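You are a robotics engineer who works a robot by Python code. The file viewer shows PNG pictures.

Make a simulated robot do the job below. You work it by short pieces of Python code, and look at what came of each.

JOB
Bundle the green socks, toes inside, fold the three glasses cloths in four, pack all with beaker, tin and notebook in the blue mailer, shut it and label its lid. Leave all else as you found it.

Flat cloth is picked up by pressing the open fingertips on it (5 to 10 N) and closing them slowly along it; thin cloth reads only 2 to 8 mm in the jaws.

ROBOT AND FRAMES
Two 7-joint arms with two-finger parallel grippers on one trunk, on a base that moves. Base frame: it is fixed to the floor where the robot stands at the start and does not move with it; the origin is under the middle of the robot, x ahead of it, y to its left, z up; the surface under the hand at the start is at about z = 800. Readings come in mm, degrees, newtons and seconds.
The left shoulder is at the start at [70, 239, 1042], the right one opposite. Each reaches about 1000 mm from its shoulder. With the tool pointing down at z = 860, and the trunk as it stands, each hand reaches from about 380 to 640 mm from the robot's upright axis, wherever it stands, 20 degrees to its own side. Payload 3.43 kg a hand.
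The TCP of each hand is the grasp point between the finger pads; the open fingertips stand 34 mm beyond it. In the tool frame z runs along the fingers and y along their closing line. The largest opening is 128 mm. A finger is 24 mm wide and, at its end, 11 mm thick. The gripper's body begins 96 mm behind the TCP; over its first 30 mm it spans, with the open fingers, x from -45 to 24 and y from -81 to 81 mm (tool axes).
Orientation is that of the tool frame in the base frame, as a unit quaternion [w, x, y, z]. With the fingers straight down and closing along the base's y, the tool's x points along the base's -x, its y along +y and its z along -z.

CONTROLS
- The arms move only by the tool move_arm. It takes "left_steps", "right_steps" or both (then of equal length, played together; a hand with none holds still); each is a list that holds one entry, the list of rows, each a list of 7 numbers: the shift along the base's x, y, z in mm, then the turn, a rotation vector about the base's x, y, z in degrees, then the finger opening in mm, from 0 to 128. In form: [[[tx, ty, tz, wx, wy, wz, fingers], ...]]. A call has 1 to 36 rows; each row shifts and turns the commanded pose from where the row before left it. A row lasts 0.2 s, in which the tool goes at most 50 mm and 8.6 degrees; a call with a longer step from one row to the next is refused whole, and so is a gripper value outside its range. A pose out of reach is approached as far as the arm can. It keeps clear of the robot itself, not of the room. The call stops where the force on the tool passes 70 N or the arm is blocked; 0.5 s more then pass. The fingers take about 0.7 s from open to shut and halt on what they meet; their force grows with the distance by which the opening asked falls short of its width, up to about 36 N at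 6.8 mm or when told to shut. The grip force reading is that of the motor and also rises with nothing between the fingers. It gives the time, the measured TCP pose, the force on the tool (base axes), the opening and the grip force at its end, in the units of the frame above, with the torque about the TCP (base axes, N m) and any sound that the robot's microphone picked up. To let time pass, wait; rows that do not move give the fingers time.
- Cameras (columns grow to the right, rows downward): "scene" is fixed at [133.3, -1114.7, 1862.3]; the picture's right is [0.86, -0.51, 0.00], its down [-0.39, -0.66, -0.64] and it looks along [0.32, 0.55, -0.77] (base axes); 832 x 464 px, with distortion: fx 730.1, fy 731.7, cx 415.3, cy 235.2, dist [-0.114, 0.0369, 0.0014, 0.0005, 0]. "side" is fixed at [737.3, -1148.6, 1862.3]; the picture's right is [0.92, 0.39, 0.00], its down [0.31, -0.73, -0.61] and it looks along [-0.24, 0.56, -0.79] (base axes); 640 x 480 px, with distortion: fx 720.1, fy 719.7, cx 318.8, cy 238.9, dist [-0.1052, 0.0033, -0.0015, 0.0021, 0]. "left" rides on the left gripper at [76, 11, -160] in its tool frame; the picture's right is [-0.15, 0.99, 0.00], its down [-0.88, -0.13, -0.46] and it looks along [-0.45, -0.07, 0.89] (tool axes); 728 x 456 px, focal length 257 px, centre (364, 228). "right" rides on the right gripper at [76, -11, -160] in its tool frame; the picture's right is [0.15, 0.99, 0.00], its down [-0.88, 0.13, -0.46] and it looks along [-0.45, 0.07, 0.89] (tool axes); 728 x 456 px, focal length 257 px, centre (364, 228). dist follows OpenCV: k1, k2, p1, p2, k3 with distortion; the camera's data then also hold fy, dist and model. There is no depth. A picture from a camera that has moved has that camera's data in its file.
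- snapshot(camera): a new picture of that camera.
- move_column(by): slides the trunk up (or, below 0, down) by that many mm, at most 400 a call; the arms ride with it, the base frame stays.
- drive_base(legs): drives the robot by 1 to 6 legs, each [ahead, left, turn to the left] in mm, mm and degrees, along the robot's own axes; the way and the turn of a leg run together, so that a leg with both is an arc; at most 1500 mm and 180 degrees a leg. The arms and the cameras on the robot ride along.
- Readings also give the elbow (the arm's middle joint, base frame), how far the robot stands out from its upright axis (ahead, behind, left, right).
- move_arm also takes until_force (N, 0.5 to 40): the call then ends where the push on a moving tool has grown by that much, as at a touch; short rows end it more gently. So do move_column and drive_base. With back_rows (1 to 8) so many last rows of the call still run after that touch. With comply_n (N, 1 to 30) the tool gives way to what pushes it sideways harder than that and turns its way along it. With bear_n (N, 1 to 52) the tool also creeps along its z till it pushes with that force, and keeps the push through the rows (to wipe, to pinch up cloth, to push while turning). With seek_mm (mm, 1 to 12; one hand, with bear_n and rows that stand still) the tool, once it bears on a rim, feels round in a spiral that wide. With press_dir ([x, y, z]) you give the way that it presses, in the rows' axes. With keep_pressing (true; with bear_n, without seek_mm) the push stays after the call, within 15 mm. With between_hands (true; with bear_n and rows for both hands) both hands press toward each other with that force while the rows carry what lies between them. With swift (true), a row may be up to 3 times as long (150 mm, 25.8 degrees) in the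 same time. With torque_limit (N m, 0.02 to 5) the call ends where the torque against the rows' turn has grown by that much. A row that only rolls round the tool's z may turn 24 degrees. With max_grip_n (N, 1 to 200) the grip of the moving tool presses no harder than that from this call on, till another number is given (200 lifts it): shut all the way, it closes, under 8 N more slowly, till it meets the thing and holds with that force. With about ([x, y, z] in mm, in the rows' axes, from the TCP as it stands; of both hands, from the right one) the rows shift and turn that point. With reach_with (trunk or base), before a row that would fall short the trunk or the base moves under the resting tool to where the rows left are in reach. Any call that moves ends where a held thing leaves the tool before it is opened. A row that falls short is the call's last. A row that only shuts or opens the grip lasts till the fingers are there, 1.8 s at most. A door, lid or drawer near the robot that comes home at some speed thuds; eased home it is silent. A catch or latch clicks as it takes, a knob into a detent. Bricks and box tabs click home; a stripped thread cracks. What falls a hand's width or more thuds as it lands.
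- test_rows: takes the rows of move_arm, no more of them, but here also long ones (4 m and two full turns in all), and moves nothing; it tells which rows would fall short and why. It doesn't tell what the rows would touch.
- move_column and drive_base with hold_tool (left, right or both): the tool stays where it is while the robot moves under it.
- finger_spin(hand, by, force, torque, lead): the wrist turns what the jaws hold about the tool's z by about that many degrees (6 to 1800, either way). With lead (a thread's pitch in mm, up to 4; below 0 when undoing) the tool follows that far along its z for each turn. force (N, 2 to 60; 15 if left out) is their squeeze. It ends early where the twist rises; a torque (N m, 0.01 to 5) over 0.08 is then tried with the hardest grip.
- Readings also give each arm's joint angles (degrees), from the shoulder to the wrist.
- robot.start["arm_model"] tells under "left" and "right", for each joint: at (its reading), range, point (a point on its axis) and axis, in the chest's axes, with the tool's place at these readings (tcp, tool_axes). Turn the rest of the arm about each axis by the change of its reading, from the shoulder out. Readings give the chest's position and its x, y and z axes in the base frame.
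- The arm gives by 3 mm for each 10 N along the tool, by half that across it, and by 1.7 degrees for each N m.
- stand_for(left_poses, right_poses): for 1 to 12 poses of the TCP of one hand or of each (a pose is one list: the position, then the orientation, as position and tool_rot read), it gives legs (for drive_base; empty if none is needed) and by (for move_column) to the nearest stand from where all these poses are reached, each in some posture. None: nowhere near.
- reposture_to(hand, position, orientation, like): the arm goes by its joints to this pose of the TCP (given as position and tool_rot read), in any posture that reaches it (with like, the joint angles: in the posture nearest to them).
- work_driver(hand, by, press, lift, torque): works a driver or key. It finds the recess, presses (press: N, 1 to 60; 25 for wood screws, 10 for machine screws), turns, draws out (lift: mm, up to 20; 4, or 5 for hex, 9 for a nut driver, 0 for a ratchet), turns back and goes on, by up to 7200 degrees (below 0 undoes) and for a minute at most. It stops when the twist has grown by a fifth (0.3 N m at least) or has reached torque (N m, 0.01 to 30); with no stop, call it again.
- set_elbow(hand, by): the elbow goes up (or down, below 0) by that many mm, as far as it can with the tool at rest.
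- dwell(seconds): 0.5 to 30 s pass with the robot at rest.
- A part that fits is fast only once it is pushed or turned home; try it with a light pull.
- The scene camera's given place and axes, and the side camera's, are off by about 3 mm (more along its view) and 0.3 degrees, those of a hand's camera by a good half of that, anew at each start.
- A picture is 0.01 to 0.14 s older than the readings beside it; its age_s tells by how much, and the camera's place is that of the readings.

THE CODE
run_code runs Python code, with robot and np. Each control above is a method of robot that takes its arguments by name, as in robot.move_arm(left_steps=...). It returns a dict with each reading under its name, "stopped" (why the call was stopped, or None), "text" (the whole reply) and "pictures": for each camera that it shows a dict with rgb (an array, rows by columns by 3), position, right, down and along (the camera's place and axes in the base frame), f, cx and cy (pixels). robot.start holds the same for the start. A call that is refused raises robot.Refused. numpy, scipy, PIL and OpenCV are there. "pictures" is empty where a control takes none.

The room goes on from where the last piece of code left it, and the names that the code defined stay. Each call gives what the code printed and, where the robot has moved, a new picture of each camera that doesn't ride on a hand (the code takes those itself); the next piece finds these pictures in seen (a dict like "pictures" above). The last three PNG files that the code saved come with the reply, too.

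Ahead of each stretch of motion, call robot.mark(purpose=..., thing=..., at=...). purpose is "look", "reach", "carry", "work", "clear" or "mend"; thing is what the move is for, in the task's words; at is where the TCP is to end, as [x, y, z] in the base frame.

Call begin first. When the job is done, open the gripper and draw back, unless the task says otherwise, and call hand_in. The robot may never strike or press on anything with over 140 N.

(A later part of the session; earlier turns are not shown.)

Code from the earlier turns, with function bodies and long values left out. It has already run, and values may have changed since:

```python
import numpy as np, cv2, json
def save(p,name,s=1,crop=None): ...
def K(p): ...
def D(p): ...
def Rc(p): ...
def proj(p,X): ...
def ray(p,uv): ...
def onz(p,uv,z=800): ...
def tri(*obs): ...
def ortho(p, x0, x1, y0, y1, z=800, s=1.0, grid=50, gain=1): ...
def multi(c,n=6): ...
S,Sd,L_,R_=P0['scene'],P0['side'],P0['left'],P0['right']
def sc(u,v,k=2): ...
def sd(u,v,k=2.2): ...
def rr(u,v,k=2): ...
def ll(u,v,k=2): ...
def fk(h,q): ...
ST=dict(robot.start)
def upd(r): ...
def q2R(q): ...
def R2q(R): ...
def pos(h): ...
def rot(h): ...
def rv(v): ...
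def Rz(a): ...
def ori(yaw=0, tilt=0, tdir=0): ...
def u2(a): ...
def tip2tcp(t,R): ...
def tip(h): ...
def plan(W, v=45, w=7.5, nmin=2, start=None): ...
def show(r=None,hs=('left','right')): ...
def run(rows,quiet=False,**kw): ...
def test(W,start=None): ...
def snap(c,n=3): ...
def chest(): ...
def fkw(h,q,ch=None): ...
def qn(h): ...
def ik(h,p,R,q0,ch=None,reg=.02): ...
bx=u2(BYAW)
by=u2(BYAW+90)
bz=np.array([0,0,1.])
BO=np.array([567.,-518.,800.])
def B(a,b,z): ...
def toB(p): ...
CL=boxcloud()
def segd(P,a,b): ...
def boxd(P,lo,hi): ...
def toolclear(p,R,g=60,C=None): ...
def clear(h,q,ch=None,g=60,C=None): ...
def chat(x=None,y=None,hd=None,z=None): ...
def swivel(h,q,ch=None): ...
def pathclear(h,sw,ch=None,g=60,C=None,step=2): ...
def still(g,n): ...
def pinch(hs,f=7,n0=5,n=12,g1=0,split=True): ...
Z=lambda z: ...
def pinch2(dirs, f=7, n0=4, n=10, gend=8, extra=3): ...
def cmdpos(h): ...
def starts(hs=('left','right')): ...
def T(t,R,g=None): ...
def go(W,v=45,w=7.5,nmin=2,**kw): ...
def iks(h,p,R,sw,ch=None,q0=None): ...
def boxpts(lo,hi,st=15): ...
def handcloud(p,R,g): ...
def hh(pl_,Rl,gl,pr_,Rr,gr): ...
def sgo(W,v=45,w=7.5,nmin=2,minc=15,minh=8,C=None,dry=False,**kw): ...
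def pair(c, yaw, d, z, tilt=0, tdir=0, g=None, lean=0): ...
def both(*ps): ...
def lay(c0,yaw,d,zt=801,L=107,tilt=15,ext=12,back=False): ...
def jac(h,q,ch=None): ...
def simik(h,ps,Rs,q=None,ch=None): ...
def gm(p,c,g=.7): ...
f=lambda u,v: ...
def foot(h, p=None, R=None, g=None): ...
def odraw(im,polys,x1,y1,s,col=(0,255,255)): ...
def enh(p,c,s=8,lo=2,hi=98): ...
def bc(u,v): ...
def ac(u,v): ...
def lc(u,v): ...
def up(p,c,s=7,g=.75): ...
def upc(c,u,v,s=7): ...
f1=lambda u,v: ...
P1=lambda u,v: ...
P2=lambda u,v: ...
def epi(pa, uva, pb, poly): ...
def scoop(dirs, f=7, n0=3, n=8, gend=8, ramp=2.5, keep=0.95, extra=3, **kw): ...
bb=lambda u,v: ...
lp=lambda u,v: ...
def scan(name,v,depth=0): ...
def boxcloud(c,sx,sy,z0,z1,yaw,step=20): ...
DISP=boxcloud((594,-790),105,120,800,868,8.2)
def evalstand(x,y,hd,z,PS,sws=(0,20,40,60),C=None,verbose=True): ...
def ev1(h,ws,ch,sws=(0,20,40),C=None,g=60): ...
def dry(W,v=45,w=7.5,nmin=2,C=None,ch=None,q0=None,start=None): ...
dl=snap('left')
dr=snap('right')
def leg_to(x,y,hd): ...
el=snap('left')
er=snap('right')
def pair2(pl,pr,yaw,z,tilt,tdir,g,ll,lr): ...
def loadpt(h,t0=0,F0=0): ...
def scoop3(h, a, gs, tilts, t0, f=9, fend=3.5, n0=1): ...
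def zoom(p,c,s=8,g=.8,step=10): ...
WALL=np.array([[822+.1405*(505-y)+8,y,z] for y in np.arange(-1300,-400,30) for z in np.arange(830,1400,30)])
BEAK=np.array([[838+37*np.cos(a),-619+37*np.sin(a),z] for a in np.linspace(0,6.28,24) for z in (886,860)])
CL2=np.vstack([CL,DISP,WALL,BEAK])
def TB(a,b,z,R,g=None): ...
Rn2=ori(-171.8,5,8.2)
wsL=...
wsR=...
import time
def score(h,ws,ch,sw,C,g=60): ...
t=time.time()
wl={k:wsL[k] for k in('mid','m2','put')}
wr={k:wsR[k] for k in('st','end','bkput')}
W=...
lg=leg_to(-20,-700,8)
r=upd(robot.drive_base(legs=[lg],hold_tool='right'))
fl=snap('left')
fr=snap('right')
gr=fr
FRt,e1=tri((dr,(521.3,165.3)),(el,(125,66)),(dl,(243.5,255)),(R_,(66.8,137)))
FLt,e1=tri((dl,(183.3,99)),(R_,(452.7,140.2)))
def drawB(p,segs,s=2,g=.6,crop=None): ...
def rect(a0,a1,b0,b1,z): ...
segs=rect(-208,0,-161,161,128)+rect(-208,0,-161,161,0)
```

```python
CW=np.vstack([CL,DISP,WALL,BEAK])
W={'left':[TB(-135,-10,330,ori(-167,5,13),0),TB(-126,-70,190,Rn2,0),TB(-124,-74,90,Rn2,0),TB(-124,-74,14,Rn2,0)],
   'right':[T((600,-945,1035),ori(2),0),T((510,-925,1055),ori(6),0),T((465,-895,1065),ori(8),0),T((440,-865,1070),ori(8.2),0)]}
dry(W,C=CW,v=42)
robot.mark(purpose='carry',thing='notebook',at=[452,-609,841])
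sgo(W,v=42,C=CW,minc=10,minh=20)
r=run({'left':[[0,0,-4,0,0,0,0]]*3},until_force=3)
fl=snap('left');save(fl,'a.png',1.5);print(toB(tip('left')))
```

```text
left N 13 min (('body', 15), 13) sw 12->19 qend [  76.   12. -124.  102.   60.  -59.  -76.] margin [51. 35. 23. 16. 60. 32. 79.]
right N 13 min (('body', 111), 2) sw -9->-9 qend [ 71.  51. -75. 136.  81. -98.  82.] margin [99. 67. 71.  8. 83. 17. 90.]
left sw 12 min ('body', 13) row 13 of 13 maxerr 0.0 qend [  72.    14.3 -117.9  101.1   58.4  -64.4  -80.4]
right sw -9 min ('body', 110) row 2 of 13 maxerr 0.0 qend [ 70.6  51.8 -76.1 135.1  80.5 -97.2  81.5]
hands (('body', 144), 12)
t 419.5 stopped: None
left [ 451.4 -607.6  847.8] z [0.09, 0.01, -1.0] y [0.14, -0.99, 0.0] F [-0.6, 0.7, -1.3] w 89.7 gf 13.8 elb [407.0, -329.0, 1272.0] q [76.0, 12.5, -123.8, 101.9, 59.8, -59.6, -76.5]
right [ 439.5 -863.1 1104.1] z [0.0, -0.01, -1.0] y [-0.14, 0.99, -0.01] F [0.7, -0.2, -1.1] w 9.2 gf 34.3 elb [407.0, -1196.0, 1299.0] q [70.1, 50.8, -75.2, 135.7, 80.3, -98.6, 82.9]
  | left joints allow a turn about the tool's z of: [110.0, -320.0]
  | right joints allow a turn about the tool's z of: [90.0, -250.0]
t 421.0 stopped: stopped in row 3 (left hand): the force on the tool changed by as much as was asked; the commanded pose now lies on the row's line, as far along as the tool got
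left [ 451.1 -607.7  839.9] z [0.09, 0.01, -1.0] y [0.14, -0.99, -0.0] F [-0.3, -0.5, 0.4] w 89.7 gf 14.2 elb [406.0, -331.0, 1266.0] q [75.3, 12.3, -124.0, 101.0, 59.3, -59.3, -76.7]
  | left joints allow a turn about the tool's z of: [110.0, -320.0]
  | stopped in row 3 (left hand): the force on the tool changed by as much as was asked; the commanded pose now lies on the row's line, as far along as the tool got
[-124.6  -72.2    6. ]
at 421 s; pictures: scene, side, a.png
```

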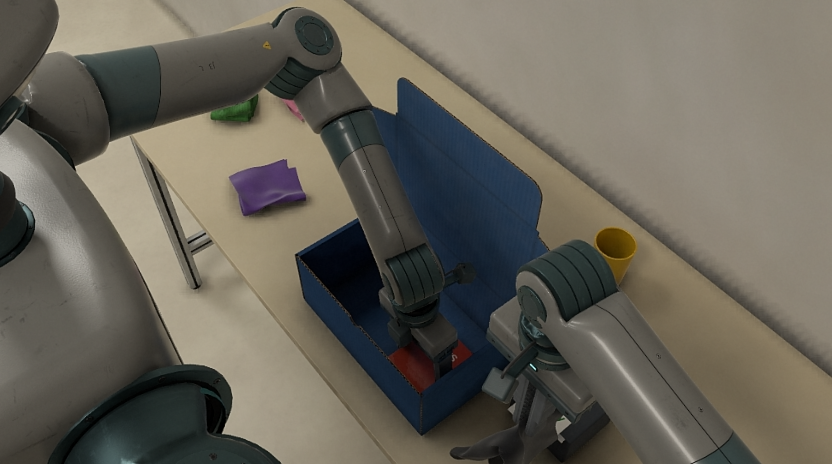

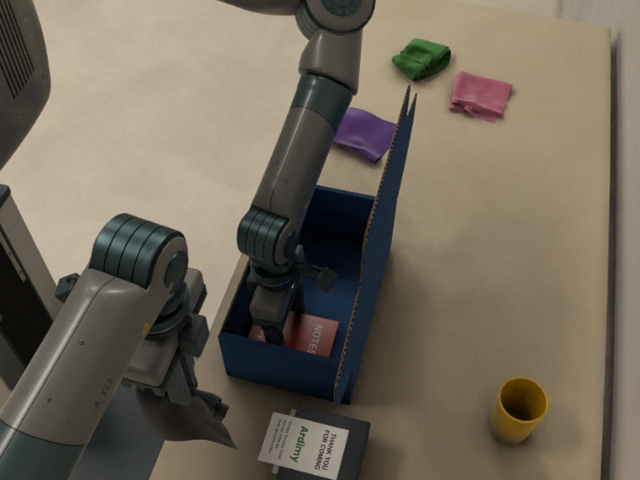

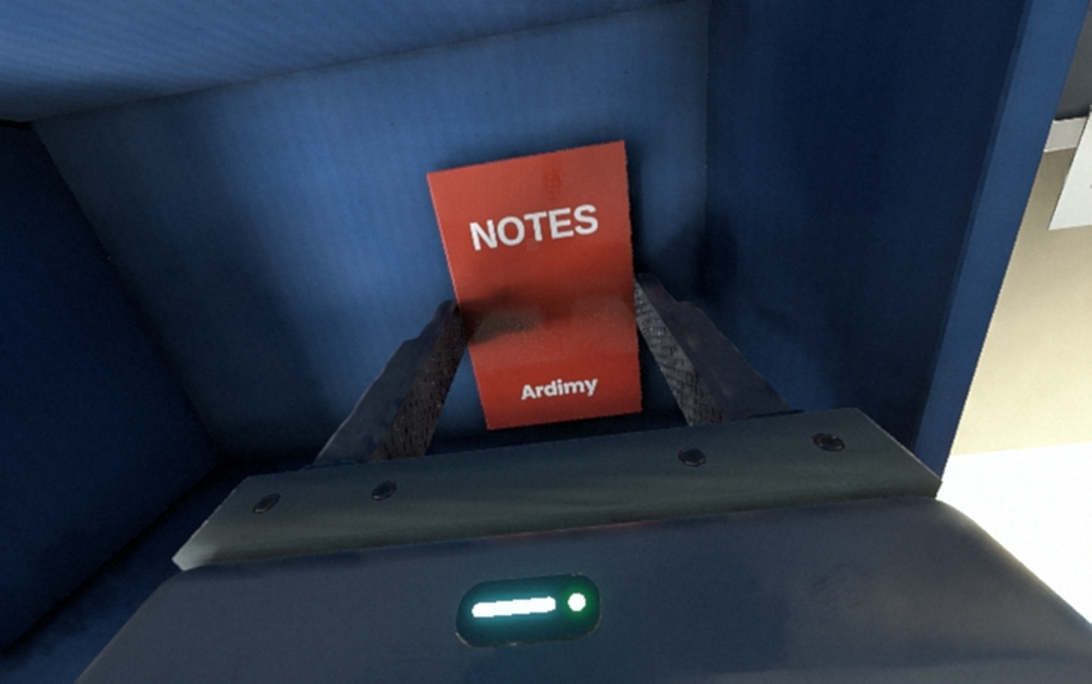

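```python
robot.mark(purpose='clear',thing='notebook',at=[400,-170,1000])
r=run({'left':still(102,2)},quiet=True)
R8=ori(8.2)
W={'left':[TB(-124,-72,110,Rn2,102),TB(-128,-20,185,Rn2,90),TB(-135,150,215,ori(-176,4,4),60),TB(-140,300,205,ori(-182,2,0),40),TB(-135,370,190,ori(-186,0,0),36)],
   'right':[T((440,-862,1070),R8,0),T((442,-830,1072),R8,0),TB(-108,-150,272,R8,0),TB(-102,10,250,R8,0),TB(-100,76,205,R8,0)]}
dry(W,C=CW,v=42)
robot.mark(purpose='carry',thing='black glasses cloth',at=[457,-457,1039])
sgo(W,v=42,C=CW,minc=5,minh=20)
fl=snap('left');fr=snap('right');save(fl,'a.png',1.5);save(gm(fr,(150,30,600,300),.6),'b.png',3)
```

```text
left N 16 min (('body', 11), 0) sw 19->23 qend [ 107.   72. -133.  114.   84.  -63. -153.] margin [63. 35. 14. 15. 80. 48. 19.]
right N 16 min (('body', 55), 15) sw -10->-17 qend [ 71.  -6. -85.  85.  70. -95.  90.] margin [96. 17. 62.  8. 83. 14. 79.]
left sw 19 min ('body', 8) row 0 of 16 maxerr 0.0 qend [  98.5   73.6 -122.3  113.5   82.1  -67.  -153.6]
right sw -10 min ('wrist', 52) row 16 of 16 maxerr 0.0 qend [ 75.4  -5.6 -90.5  85.1  75.4 -89.7  91. ]
hands (('body', 106), 4)
t 426.3 stopped: None
left [ 380.2 -171.3 1024.2] z [0.0, -0.01, -1.0] y [-0.11, -0.99, 0.01] F [-0.2, -0.2, -0.1] w 35.7 gf 0.0 elb [99.0, -34.0, 1401.0] q [100.6, 73.8, -124.5, 114.3, 82.5, -66.1, -153.5]
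right [ 457.2 -457.7 1039.8] z [0.0, 0.0, -1.0] y [-0.14, 0.99, 0.0] F [0.6, 0.2, -0.5] w 9.2 gf 34.1 elb [475.0, -799.0, 1269.0] q [72.8, -5.2, -87.1, 86.5, 72.2, -93.1, 91.0]
  | left joints allow a turn about the tool's z of: [20.0, -320.0]
  | right joints allow a turn about the tool's z of: [90.0, -260.0]
at 427 s; pictures: scene, side, a.png, b.png
```

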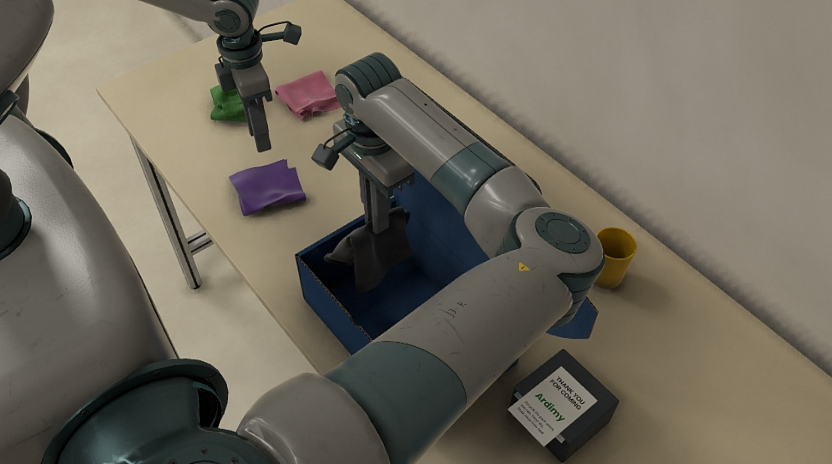

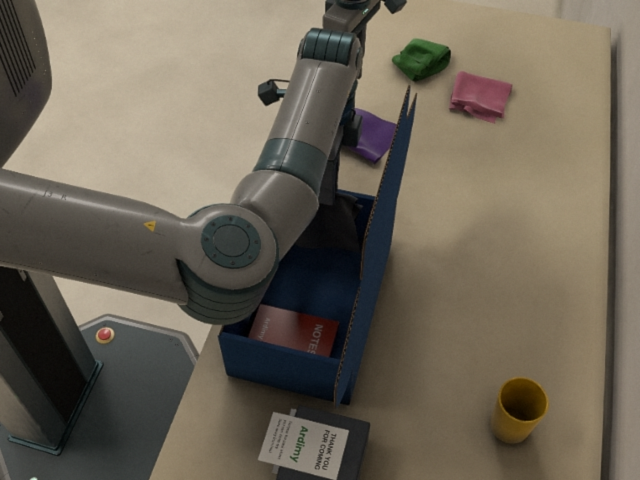

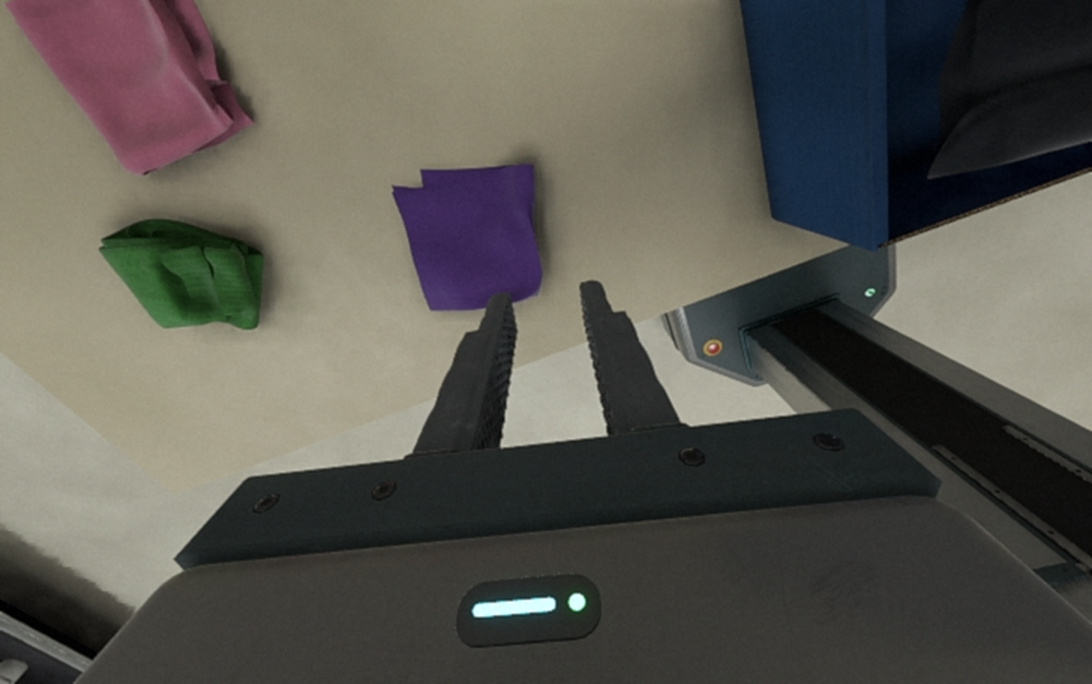

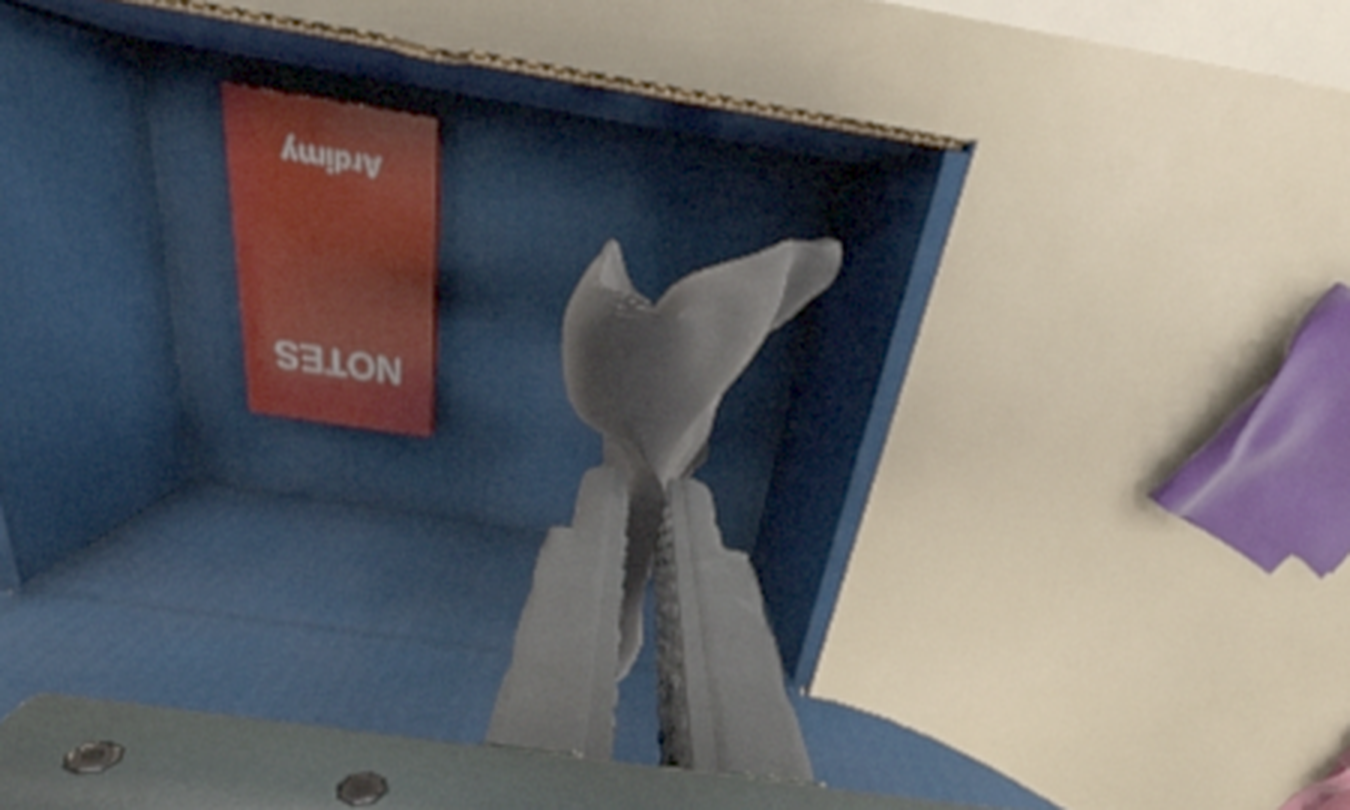

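```python
W={'right':[TB(-100,92,168,R8,0),TB(-100,120,130,R8,0)]}
dry(W,C=CW,v=25)
sgo(W,v=25,C=CW,minc=5,minh=20)
fr=snap('right');save(gm(fr,(230,60,520,290),.55),'a.png',3.5)
W={'right':[TB(-100,104,102,R8,0),TB(-100,58,58,ori(8.2,7,98.2),0),TB(-100,4,16,ori(8.2,15,98.2),0)]}
dry(W,C=CW,v=24)
robot.mark(purpose='carry',thing='black glasses cloth',at=[468,-537,849])
sgo(W,v=24,C=CW,minc=5,minh=20)
fr=snap('right');save(gm(fr,(280,50,570,290),.5),'b.png',3.5);pd=snap('side');save(gm(pd,(200,160,420,400),.5),'c.png',4)
```

```text
right N 5 min (('fing', 24), 5) sw -14->-15 qend [ 67. -12. -91.  73.  68. -87.  86.] margin [97. 11. 56. 58. 92. 22. 81.]
right sw -14 min ('fing', 25) row 5 of 5 maxerr 0.0 qend [ 67.8 -11.8 -92.   72.9  68.5 -85.9  86. ]
hands (('body', 84), 5)
t 428.3 stopped: None
right [ 450.7 -412.8  963.5] z [-0.0, -0.0, -1.0] y [-0.14, 0.99, -0.0] F [0.5, -0.3, -0.5] w 9.2 gf 33.7 elb [441.0, -753.0, 1231.0] q [67.0, -12.0, -90.8, 73.0, 67.1, -87.3, 85.9]
  | right joints allow a turn about the tool's z of: [100.0, -260.0]
right N 9 min (('fing', 24), 0) sw -16->-15 qend [ 56.  11. -92.  88.  59. -66.  80.] margin [103.  11.  54.  56.  97.  28.  86.]
right sw -16 min ('fing', 24) row 0 of 9 maxerr 0.0 qend [ 55.3  11.5 -91.8  87.7  59.  -65.7  79. ]
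hands (('body', 84), 0)
t 431.1 stopped: None
right [ 468.8 -537.2  849.4] z [-0.04, 0.25, -0.97] y [-0.14, 0.96, 0.25] F [0.4, 0.3, -0.7] w 9.2 gf 33.7 elb [441.0, -928.0, 1153.0] q [56.1, 11.3, -92.6, 88.1, 59.4, -65.8, 79.9]
  | right joints allow a turn about the tool's z of: [130.0, -270.0]
at 431 s; pictures: scene, side, a.png, b.png, c.png
```

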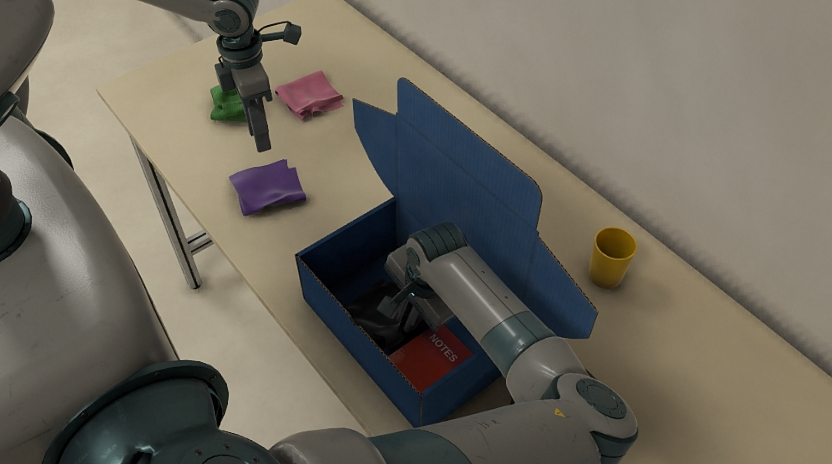

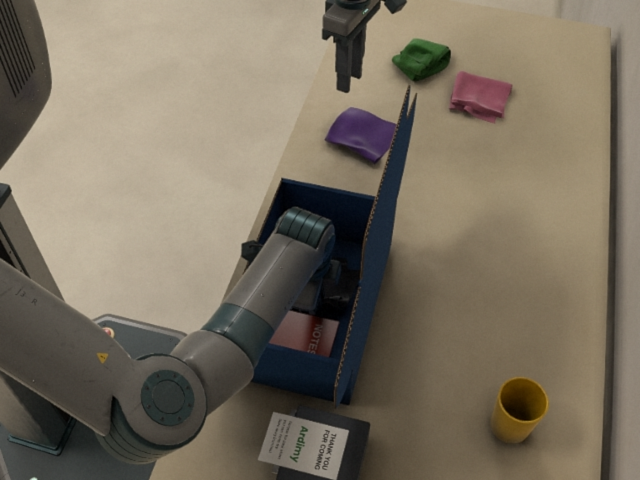

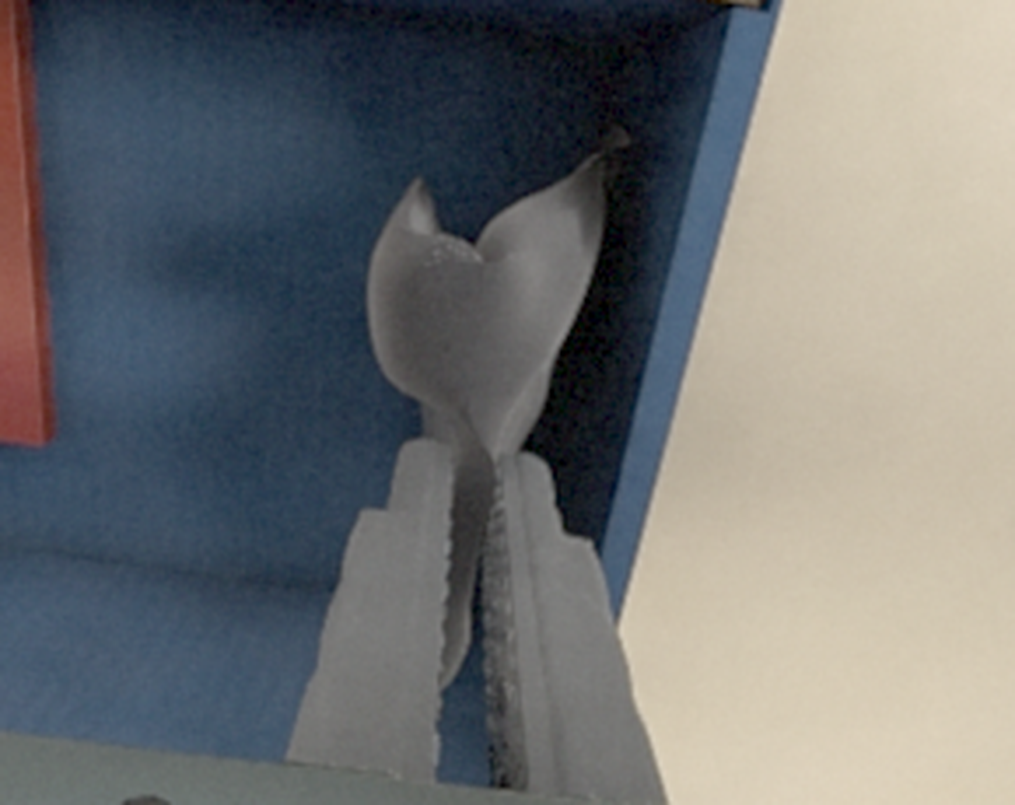

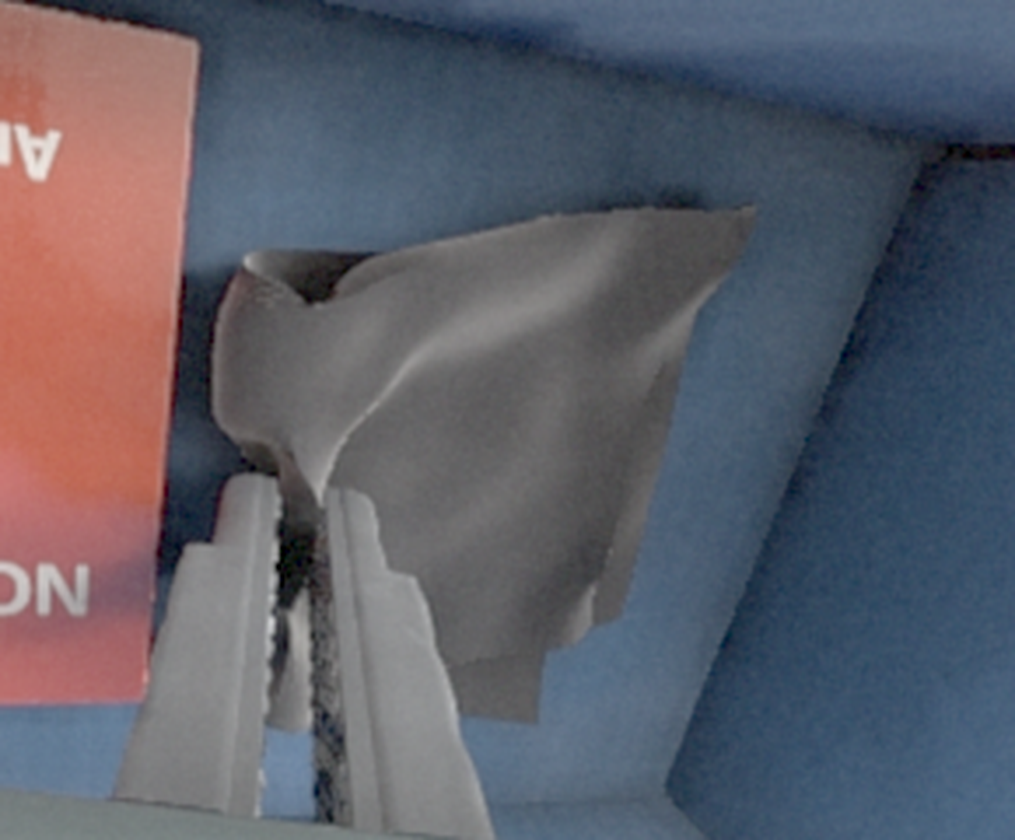

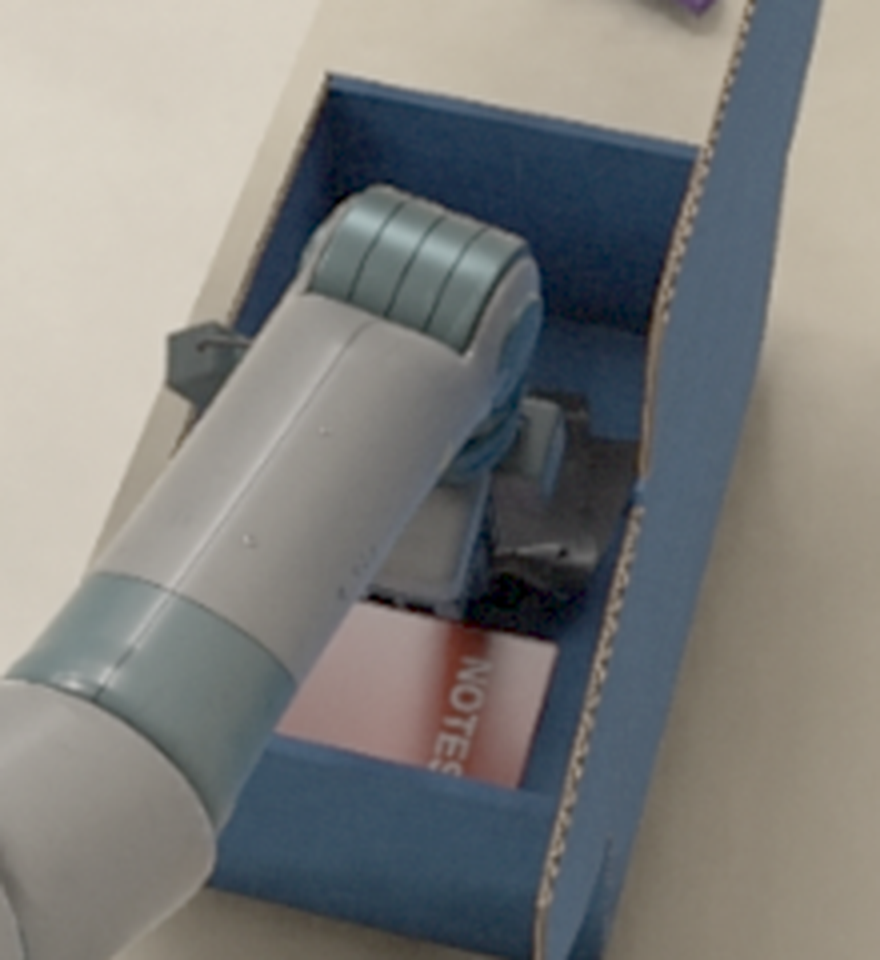

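```python
W={'right':[TB(-100,-7,20,ori(8.2,11,98.2),34),TB(-100,-10,50,ori(8.2,6,98.2),38),TB(-102,-20,150,ori(6,0,98.2),45)]}
robot.mark(purpose='clear',thing='black glasses cloth',at=[469,-552,984])
sgo(W,v=28,C=CW,minc=5,minh=20)
def orthoB(p,a0,a1,b0,b1,z,s=3,g=.6,grid=50):
    As=a1-np.arange(int((a1-a0)*s))/s;Bs=b1-np.arange(int((b1-b0)*s))/s;A,Bb=np.meshgrid(As,Bs,indexing='ij')
    P=BO+A.reshape(-1,1)*bx+Bb.reshape(-1,1)*by+z*bz;uv=proj(p,P).astype(np.float32)
    im=cv2.remap(gm(p,(0,0,2000,2000),g).astype(np.uint8),uv[:,0].reshape(A.shape),uv[:,1].reshape(A.shape),cv2.INTER_CUBIC);ov=im.copy()
    for a in np.arange(np.ceil(a0/grid)*grid,a1,grid): r_=int(round((a1-a)*s));cv2.line(ov,(0,r_),(im.shape[1],r_),(255,255,255),1);cv2.putText(ov,str(int(a)),(2,r_-2),0,.45,(255,255,0),1);cv2.putText(im,str(int(a)),(2,r_-2),0,.45,(255,255,0),1)
    for b in np.arange(np.ceil(b0/grid)*grid,b1,grid): c=int(round((b1-b)*s));cv2.line(ov,(c,0),(c,im.shape[0]),(255,255,255),1);cv2.putText(ov,str(int(b)),(c+2,12),0,.45,(255,255,0),1);cv2.putText(im,str(int(b)),(c+2,12),0,.45,(255,255,0),1)
    return cv2.addWeighted(ov,.25,im,.75,0)
fr=snap('right',6);save(orthoB(fr,-220,10,-170,170,7,3.5,.5),'a.png');ps=snap('scene',6);save(gm(ps,(290,200,540,440),.45),'b.png',4)
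```

```text
right sw -15 min ('wrist', 49) row 0 of 7 maxerr 0.0 qend [ 66.7   7.6 -87.8  96.7  67.  -91.4  90.7]
hands (('body', 224), 7)
t 432.9 stopped: None
right [ 469.2 -552.2  984.5] z [0.01, 0.0, -1.0] y [-0.11, 0.99, 0.0] F [0.8, -0.2, -0.7] w 44.1 gf 0.0 elb [483.0, -894.0, 1237.0] q [68.8, 7.6, -90.4, 97.4, 68.3, -89.2, 92.4]
  | right joints allow a turn about the tool's z of: [90.0, -270.0]
at 433 s; pictures: scene, side, a.png, b.png
```

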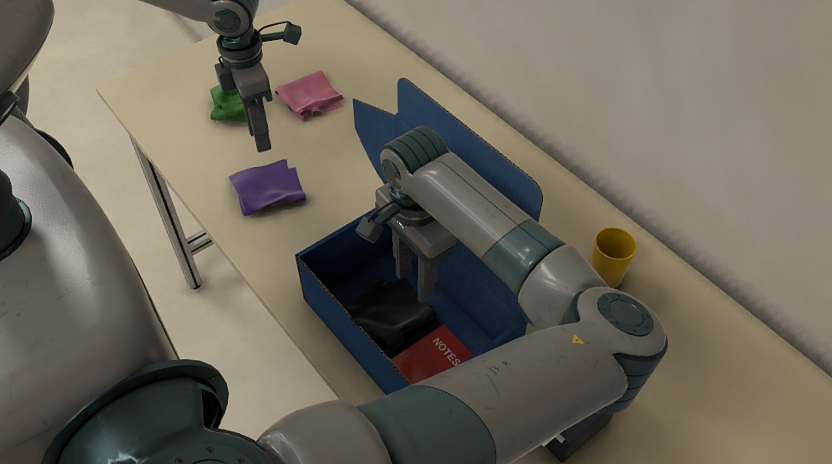

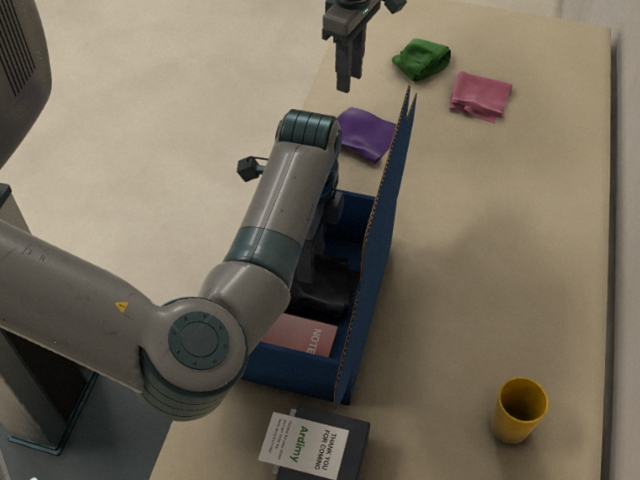

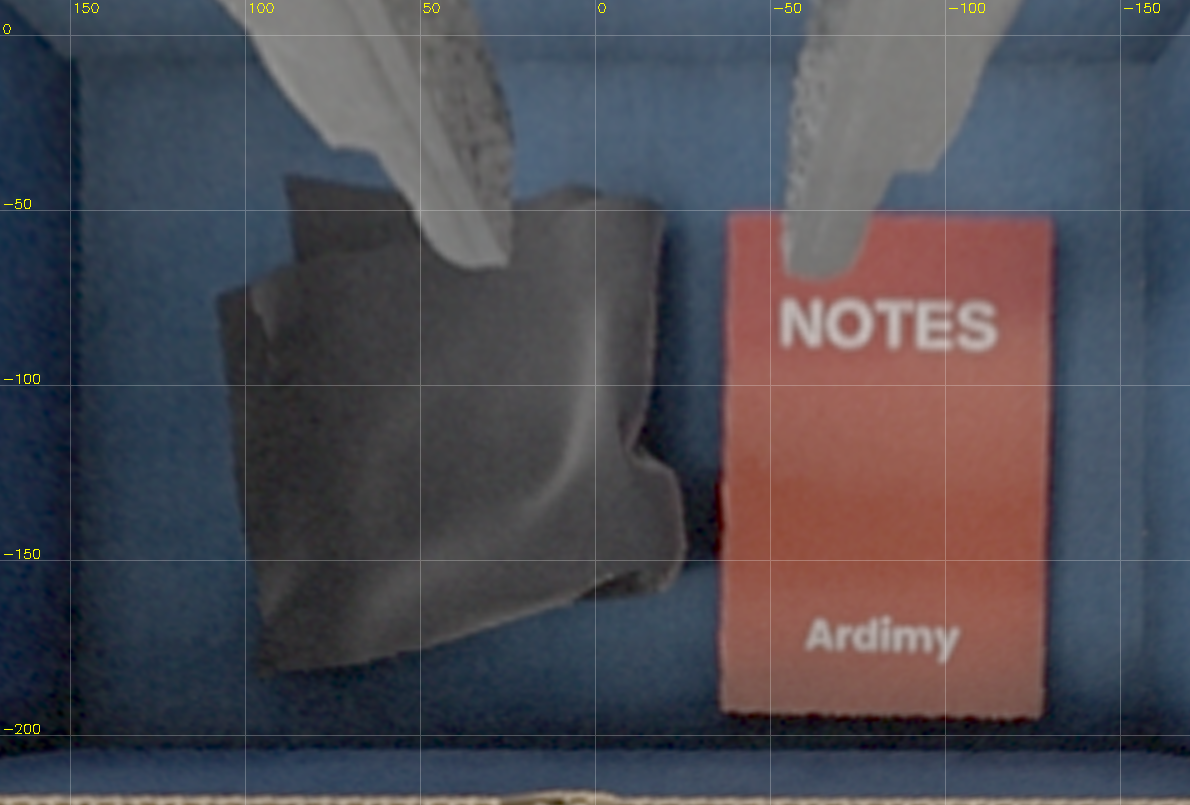

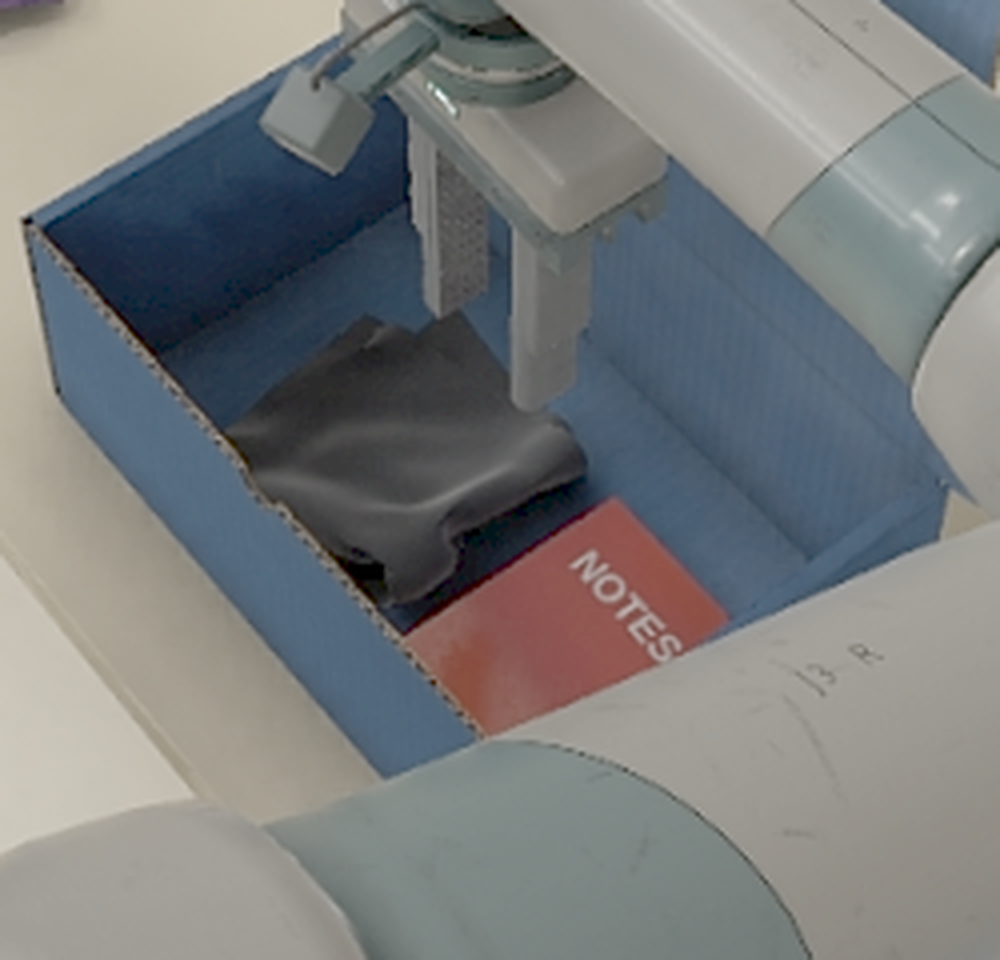

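```python
Rd=ori(8.2,5,8.2)
W={'right':[TB(-98,50,110,ori(8,2,8),10),TB(-88,108,50,Rd,0),TB(-86,112,14,Rd,0)]}
dry(W,C=CW,v=35)
robot.mark(purpose='mend',thing='black glasses cloth',at=[463,-420,840])
sgo(W,v=35,C=CW,minc=5,minh=20)
def toBim(polys,a1,b1,s,im):
    for P in polys:
        q=toB(P);cv2.polylines(im,[(np.stack([(b1-q[:,1])*s,(a1-q[:,0])*s],1)*16).astype(np.int32)],True,(0,255,255),1,cv2.LINE_AA,4)
    return im
fr=snap('right',6);save(toBim(foot('right'),0,160,5,orthoB(fr,-210,0,-40,160,5,5,.5)),'a.png')
```

```text
right N 7 min (('body', 15), 7) sw -12->-14 qend [ 59. -13. -98.  63.  58. -76.  83.] margin [101.  10.  49.  47.  96.  26.  80.]
right sw -12 min ('body', 13) row 7 of 7 maxerr 0.0 qend [  60.3  -13.3 -100.2   62.7   59.8  -74.2   83.5]
hands (('body', 125), 4)
t 434.7 stopped: None
right [ 462.8 -420.   847.2] z [0.08, 0.01, -1.0] y [-0.14, 0.99, -0.0] F [0.6, -0.1, -0.1] w 0.0 gf 25.4 elb [410.0, -750.0, 1177.0] q [58.9, -13.2, -98.0, 62.9, 57.6, -76.0, 83.0]
  | right joints allow a turn about the tool's z of: [100.0, -260.0]
at 435 s; pictures: scene, side, a.png
```

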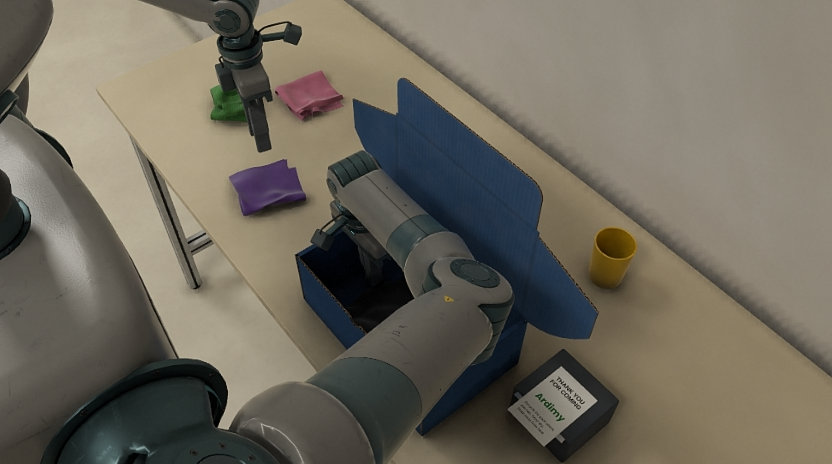

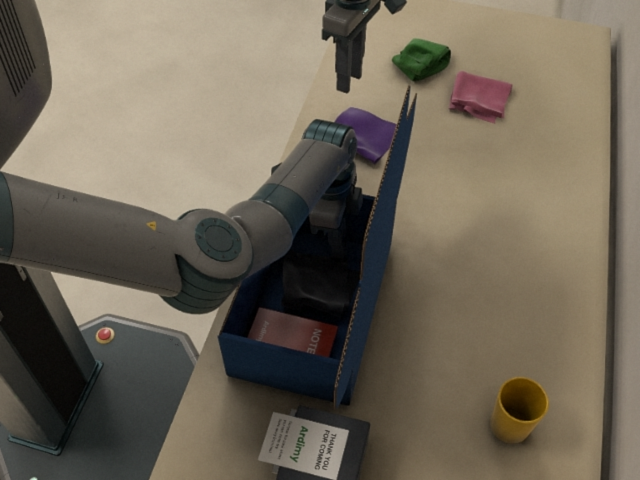

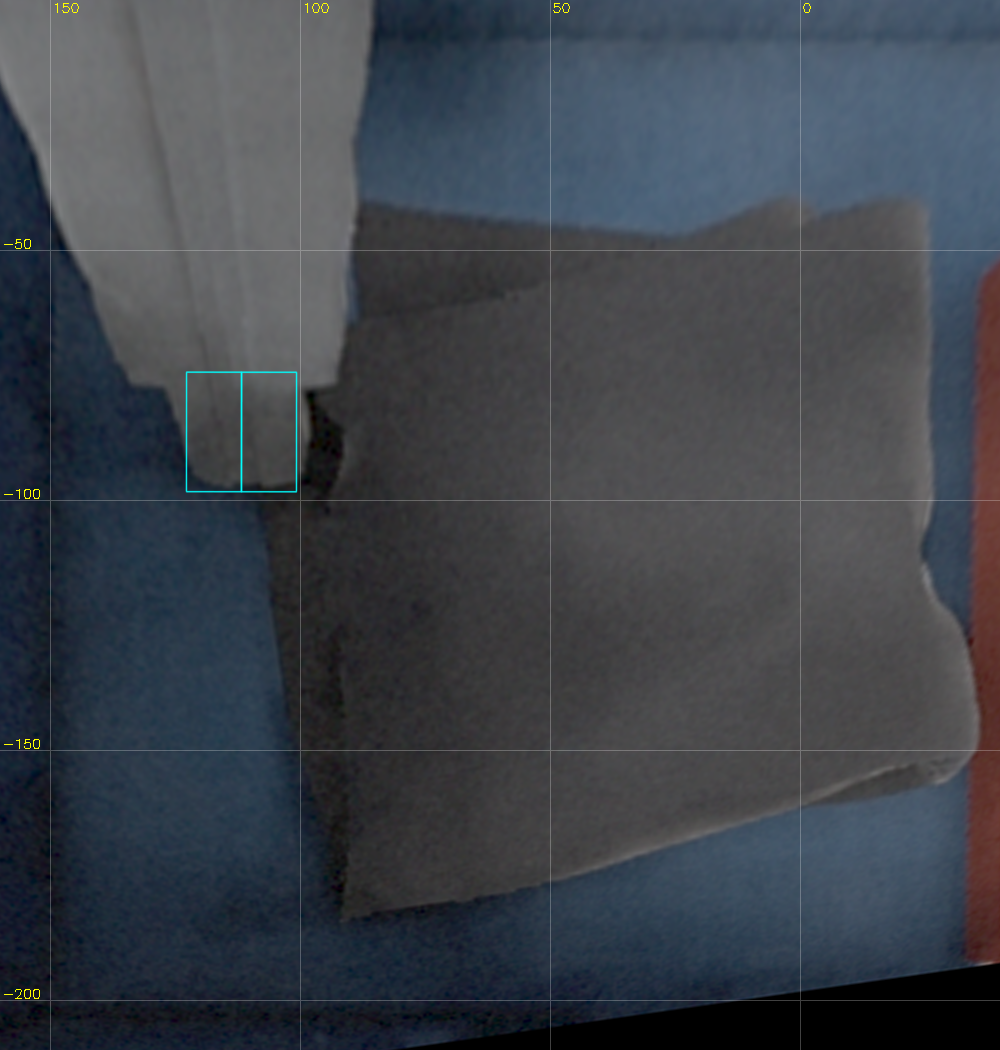

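```python
d=(bx*30-by*7)/6
rows=[[0,0,-4,0,0,0,0]]*2+still(0,2)+[[float(d[0]),float(d[1]),0,0,0,0,0]]*6
r=run({'right':rows},bear_n=3);print(toB(tip('right')))
W={'right':[TB(-57,104,30,Rd,0),TB(-85,60,120,ori(6,2,8),20),TB(-105,-20,165,ori(2),40)]}
robot.mark(purpose='clear',thing='black glasses cloth',at=[466,-553,999])
sgo(W,v=40,C=CW,minc=5,minh=20)
fr=snap('right',6);save(orthoB(fr,-220,10,-170,170,7,3.5,.5),'a.png');ps=snap('scene',6);save(gm(ps,(290,200,540,440),.45),'b.png',4)
```

```text
t 437.3 stopped: None
right [ 492.5 -422.3  839.2] z [0.08, 0.01, -1.0] y [-0.14, 0.99, -0.0] F [-0.3, 0.2, 0.6] w 0.0 gf 25.6 elb [408.0, -745.0, 1178.0] q [58.8, -13.9, -96.6, 56.5, 58.4, -73.9, 77.4]
  | right joints allow a turn about the tool's z of: [100.0, -250.0]
[-57.3 105.3   5.3]
right sw -15 min ('body', 5) row 0 of 7 maxerr 0.0 qend [ 67.6   7.8 -87.   98.2  68.  -92.6  95.7]
hands (('body', 125), 2)
t 439.3 stopped: None
right [ 466.5 -552.7  998.5] z [0.01, 0.0, -1.0] y [-0.04, 1.0, 0.0] F [0.8, 0.3, -0.7] w 39.9 gf 0.0 elb [483.0, -894.0, 1235.0] q [68.4, 7.6, -88.0, 98.8, 68.1, -92.0, 96.5]
  | right joints allow a turn about the tool's z of: [90.0, -270.0]
at 439 s; pictures: scene, side, a.png, b.png
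```

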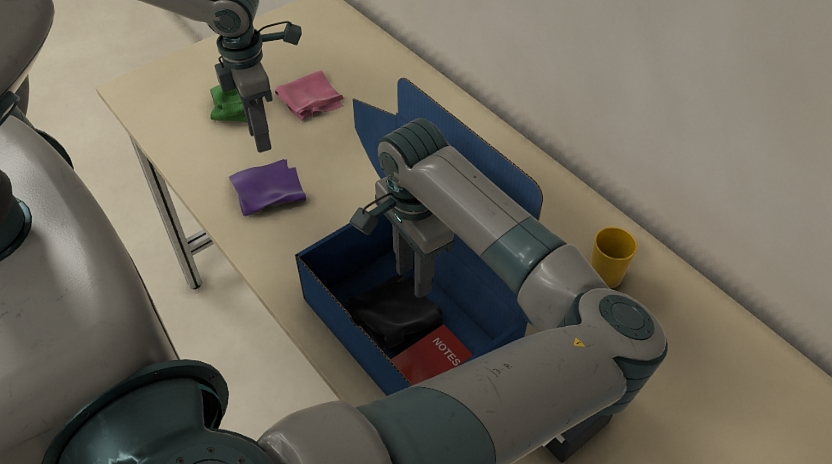

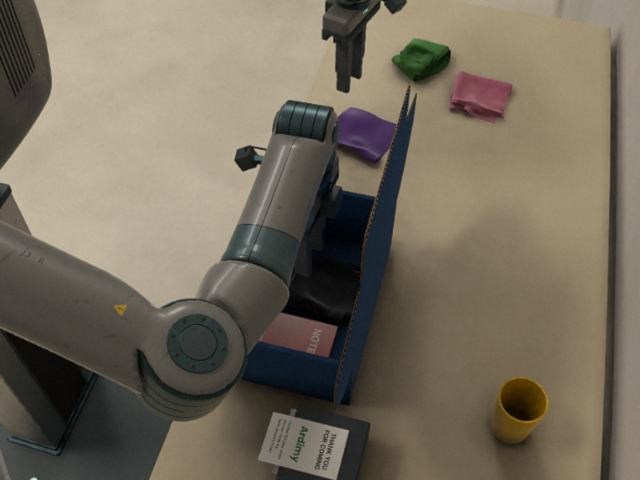

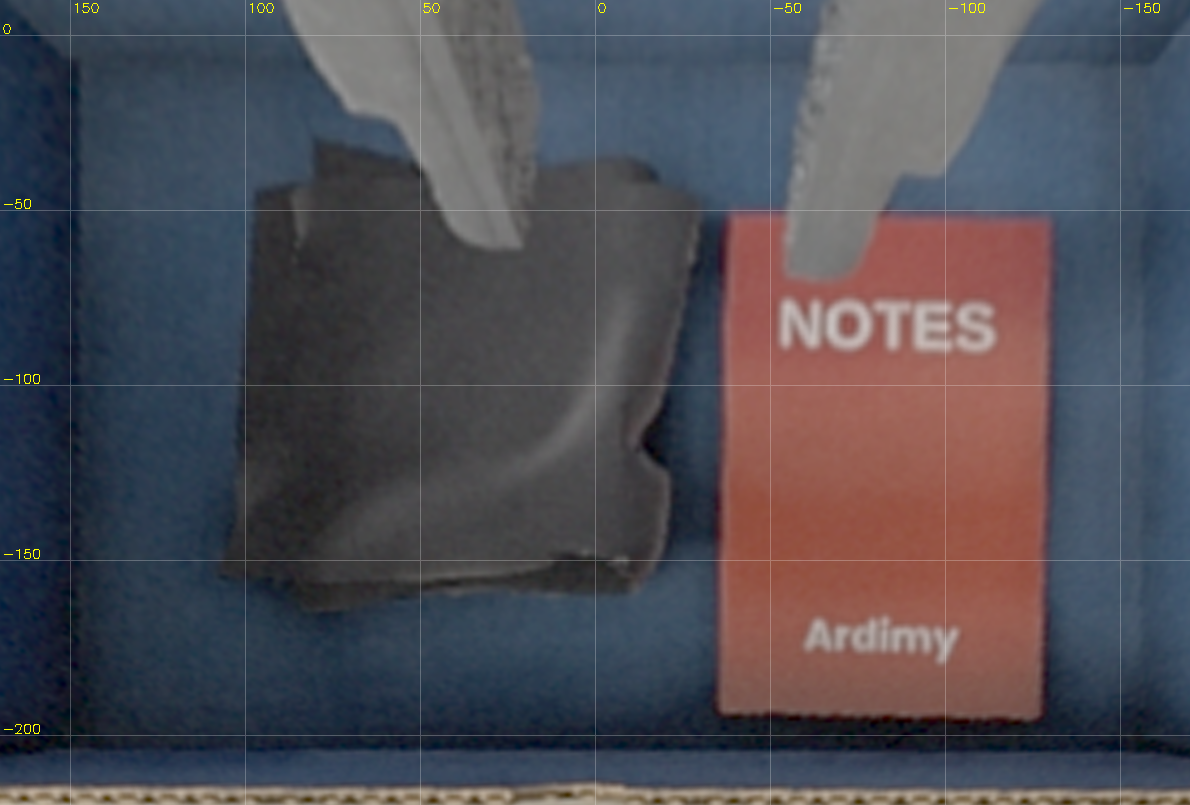

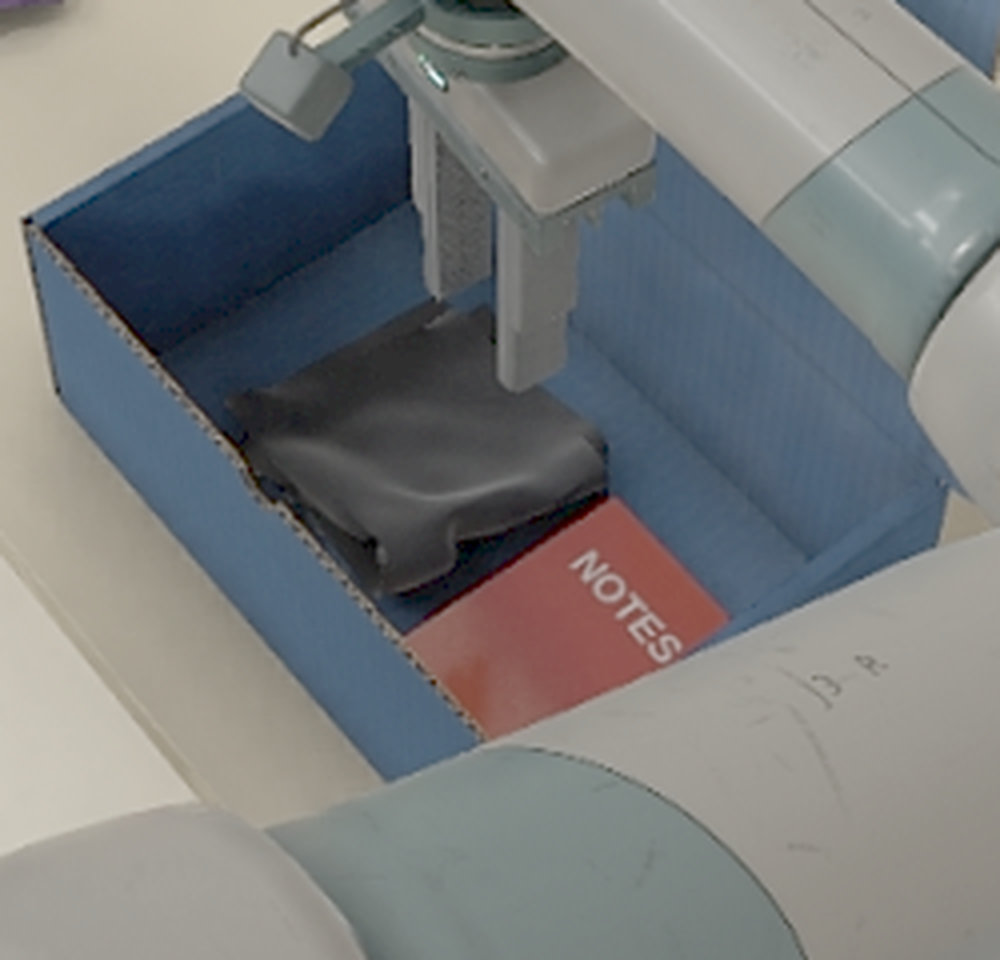

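```python
fl=snap('left',6)
tc=[]
for a,b,c in [((259,201),(472,188),(477/1.5,-4/1.5)),((273,189.8),(452,194.2),(532/1.5,58/1.5)),((294.3,213.3),(446.5,164),(453/1.5,108/1.5)),((280.7,223.3),(467.5,157.8),(417/1.5,44/1.5))]:
    X,e_=tri((el,a),(er,b));X2,e2=tri((el,a),(er,b),(gr,c));print(X,e_,X2,e2);tc.append(X2)
save(ortho(gr,480,640,-1090,-930,818,4,50,1),'a.png')
save(ortho(fl,280,520,-230,10,805,4,50,1.3),'b.png');save(gm(ps,(215,145,325,230),.6),'c.png',8)
```

```text
[ 518.  -992.7  811.5] [0.2, 0.2] [ 524.4 -997.   820.9] [3.3, 1.1, 9.4]
[ 558.4 -962.1  811. ] [0.2, 0.2] [ 559.4 -961.8  812.3] [0.4, 0.2, 1.0]
[  605.  -1027.4   808.6] [0.3, 0.4] [  604.3 -1027.3   807.5] [0.3, 0.5, 0.5]
[  565.2 -1056.5   811. ] [0.1, 0.2] [  563.5 -1056.8   808.7] [0.4, 0.5, 1.5]
at 439 s; pictures: a.png, b.png, c.png
```

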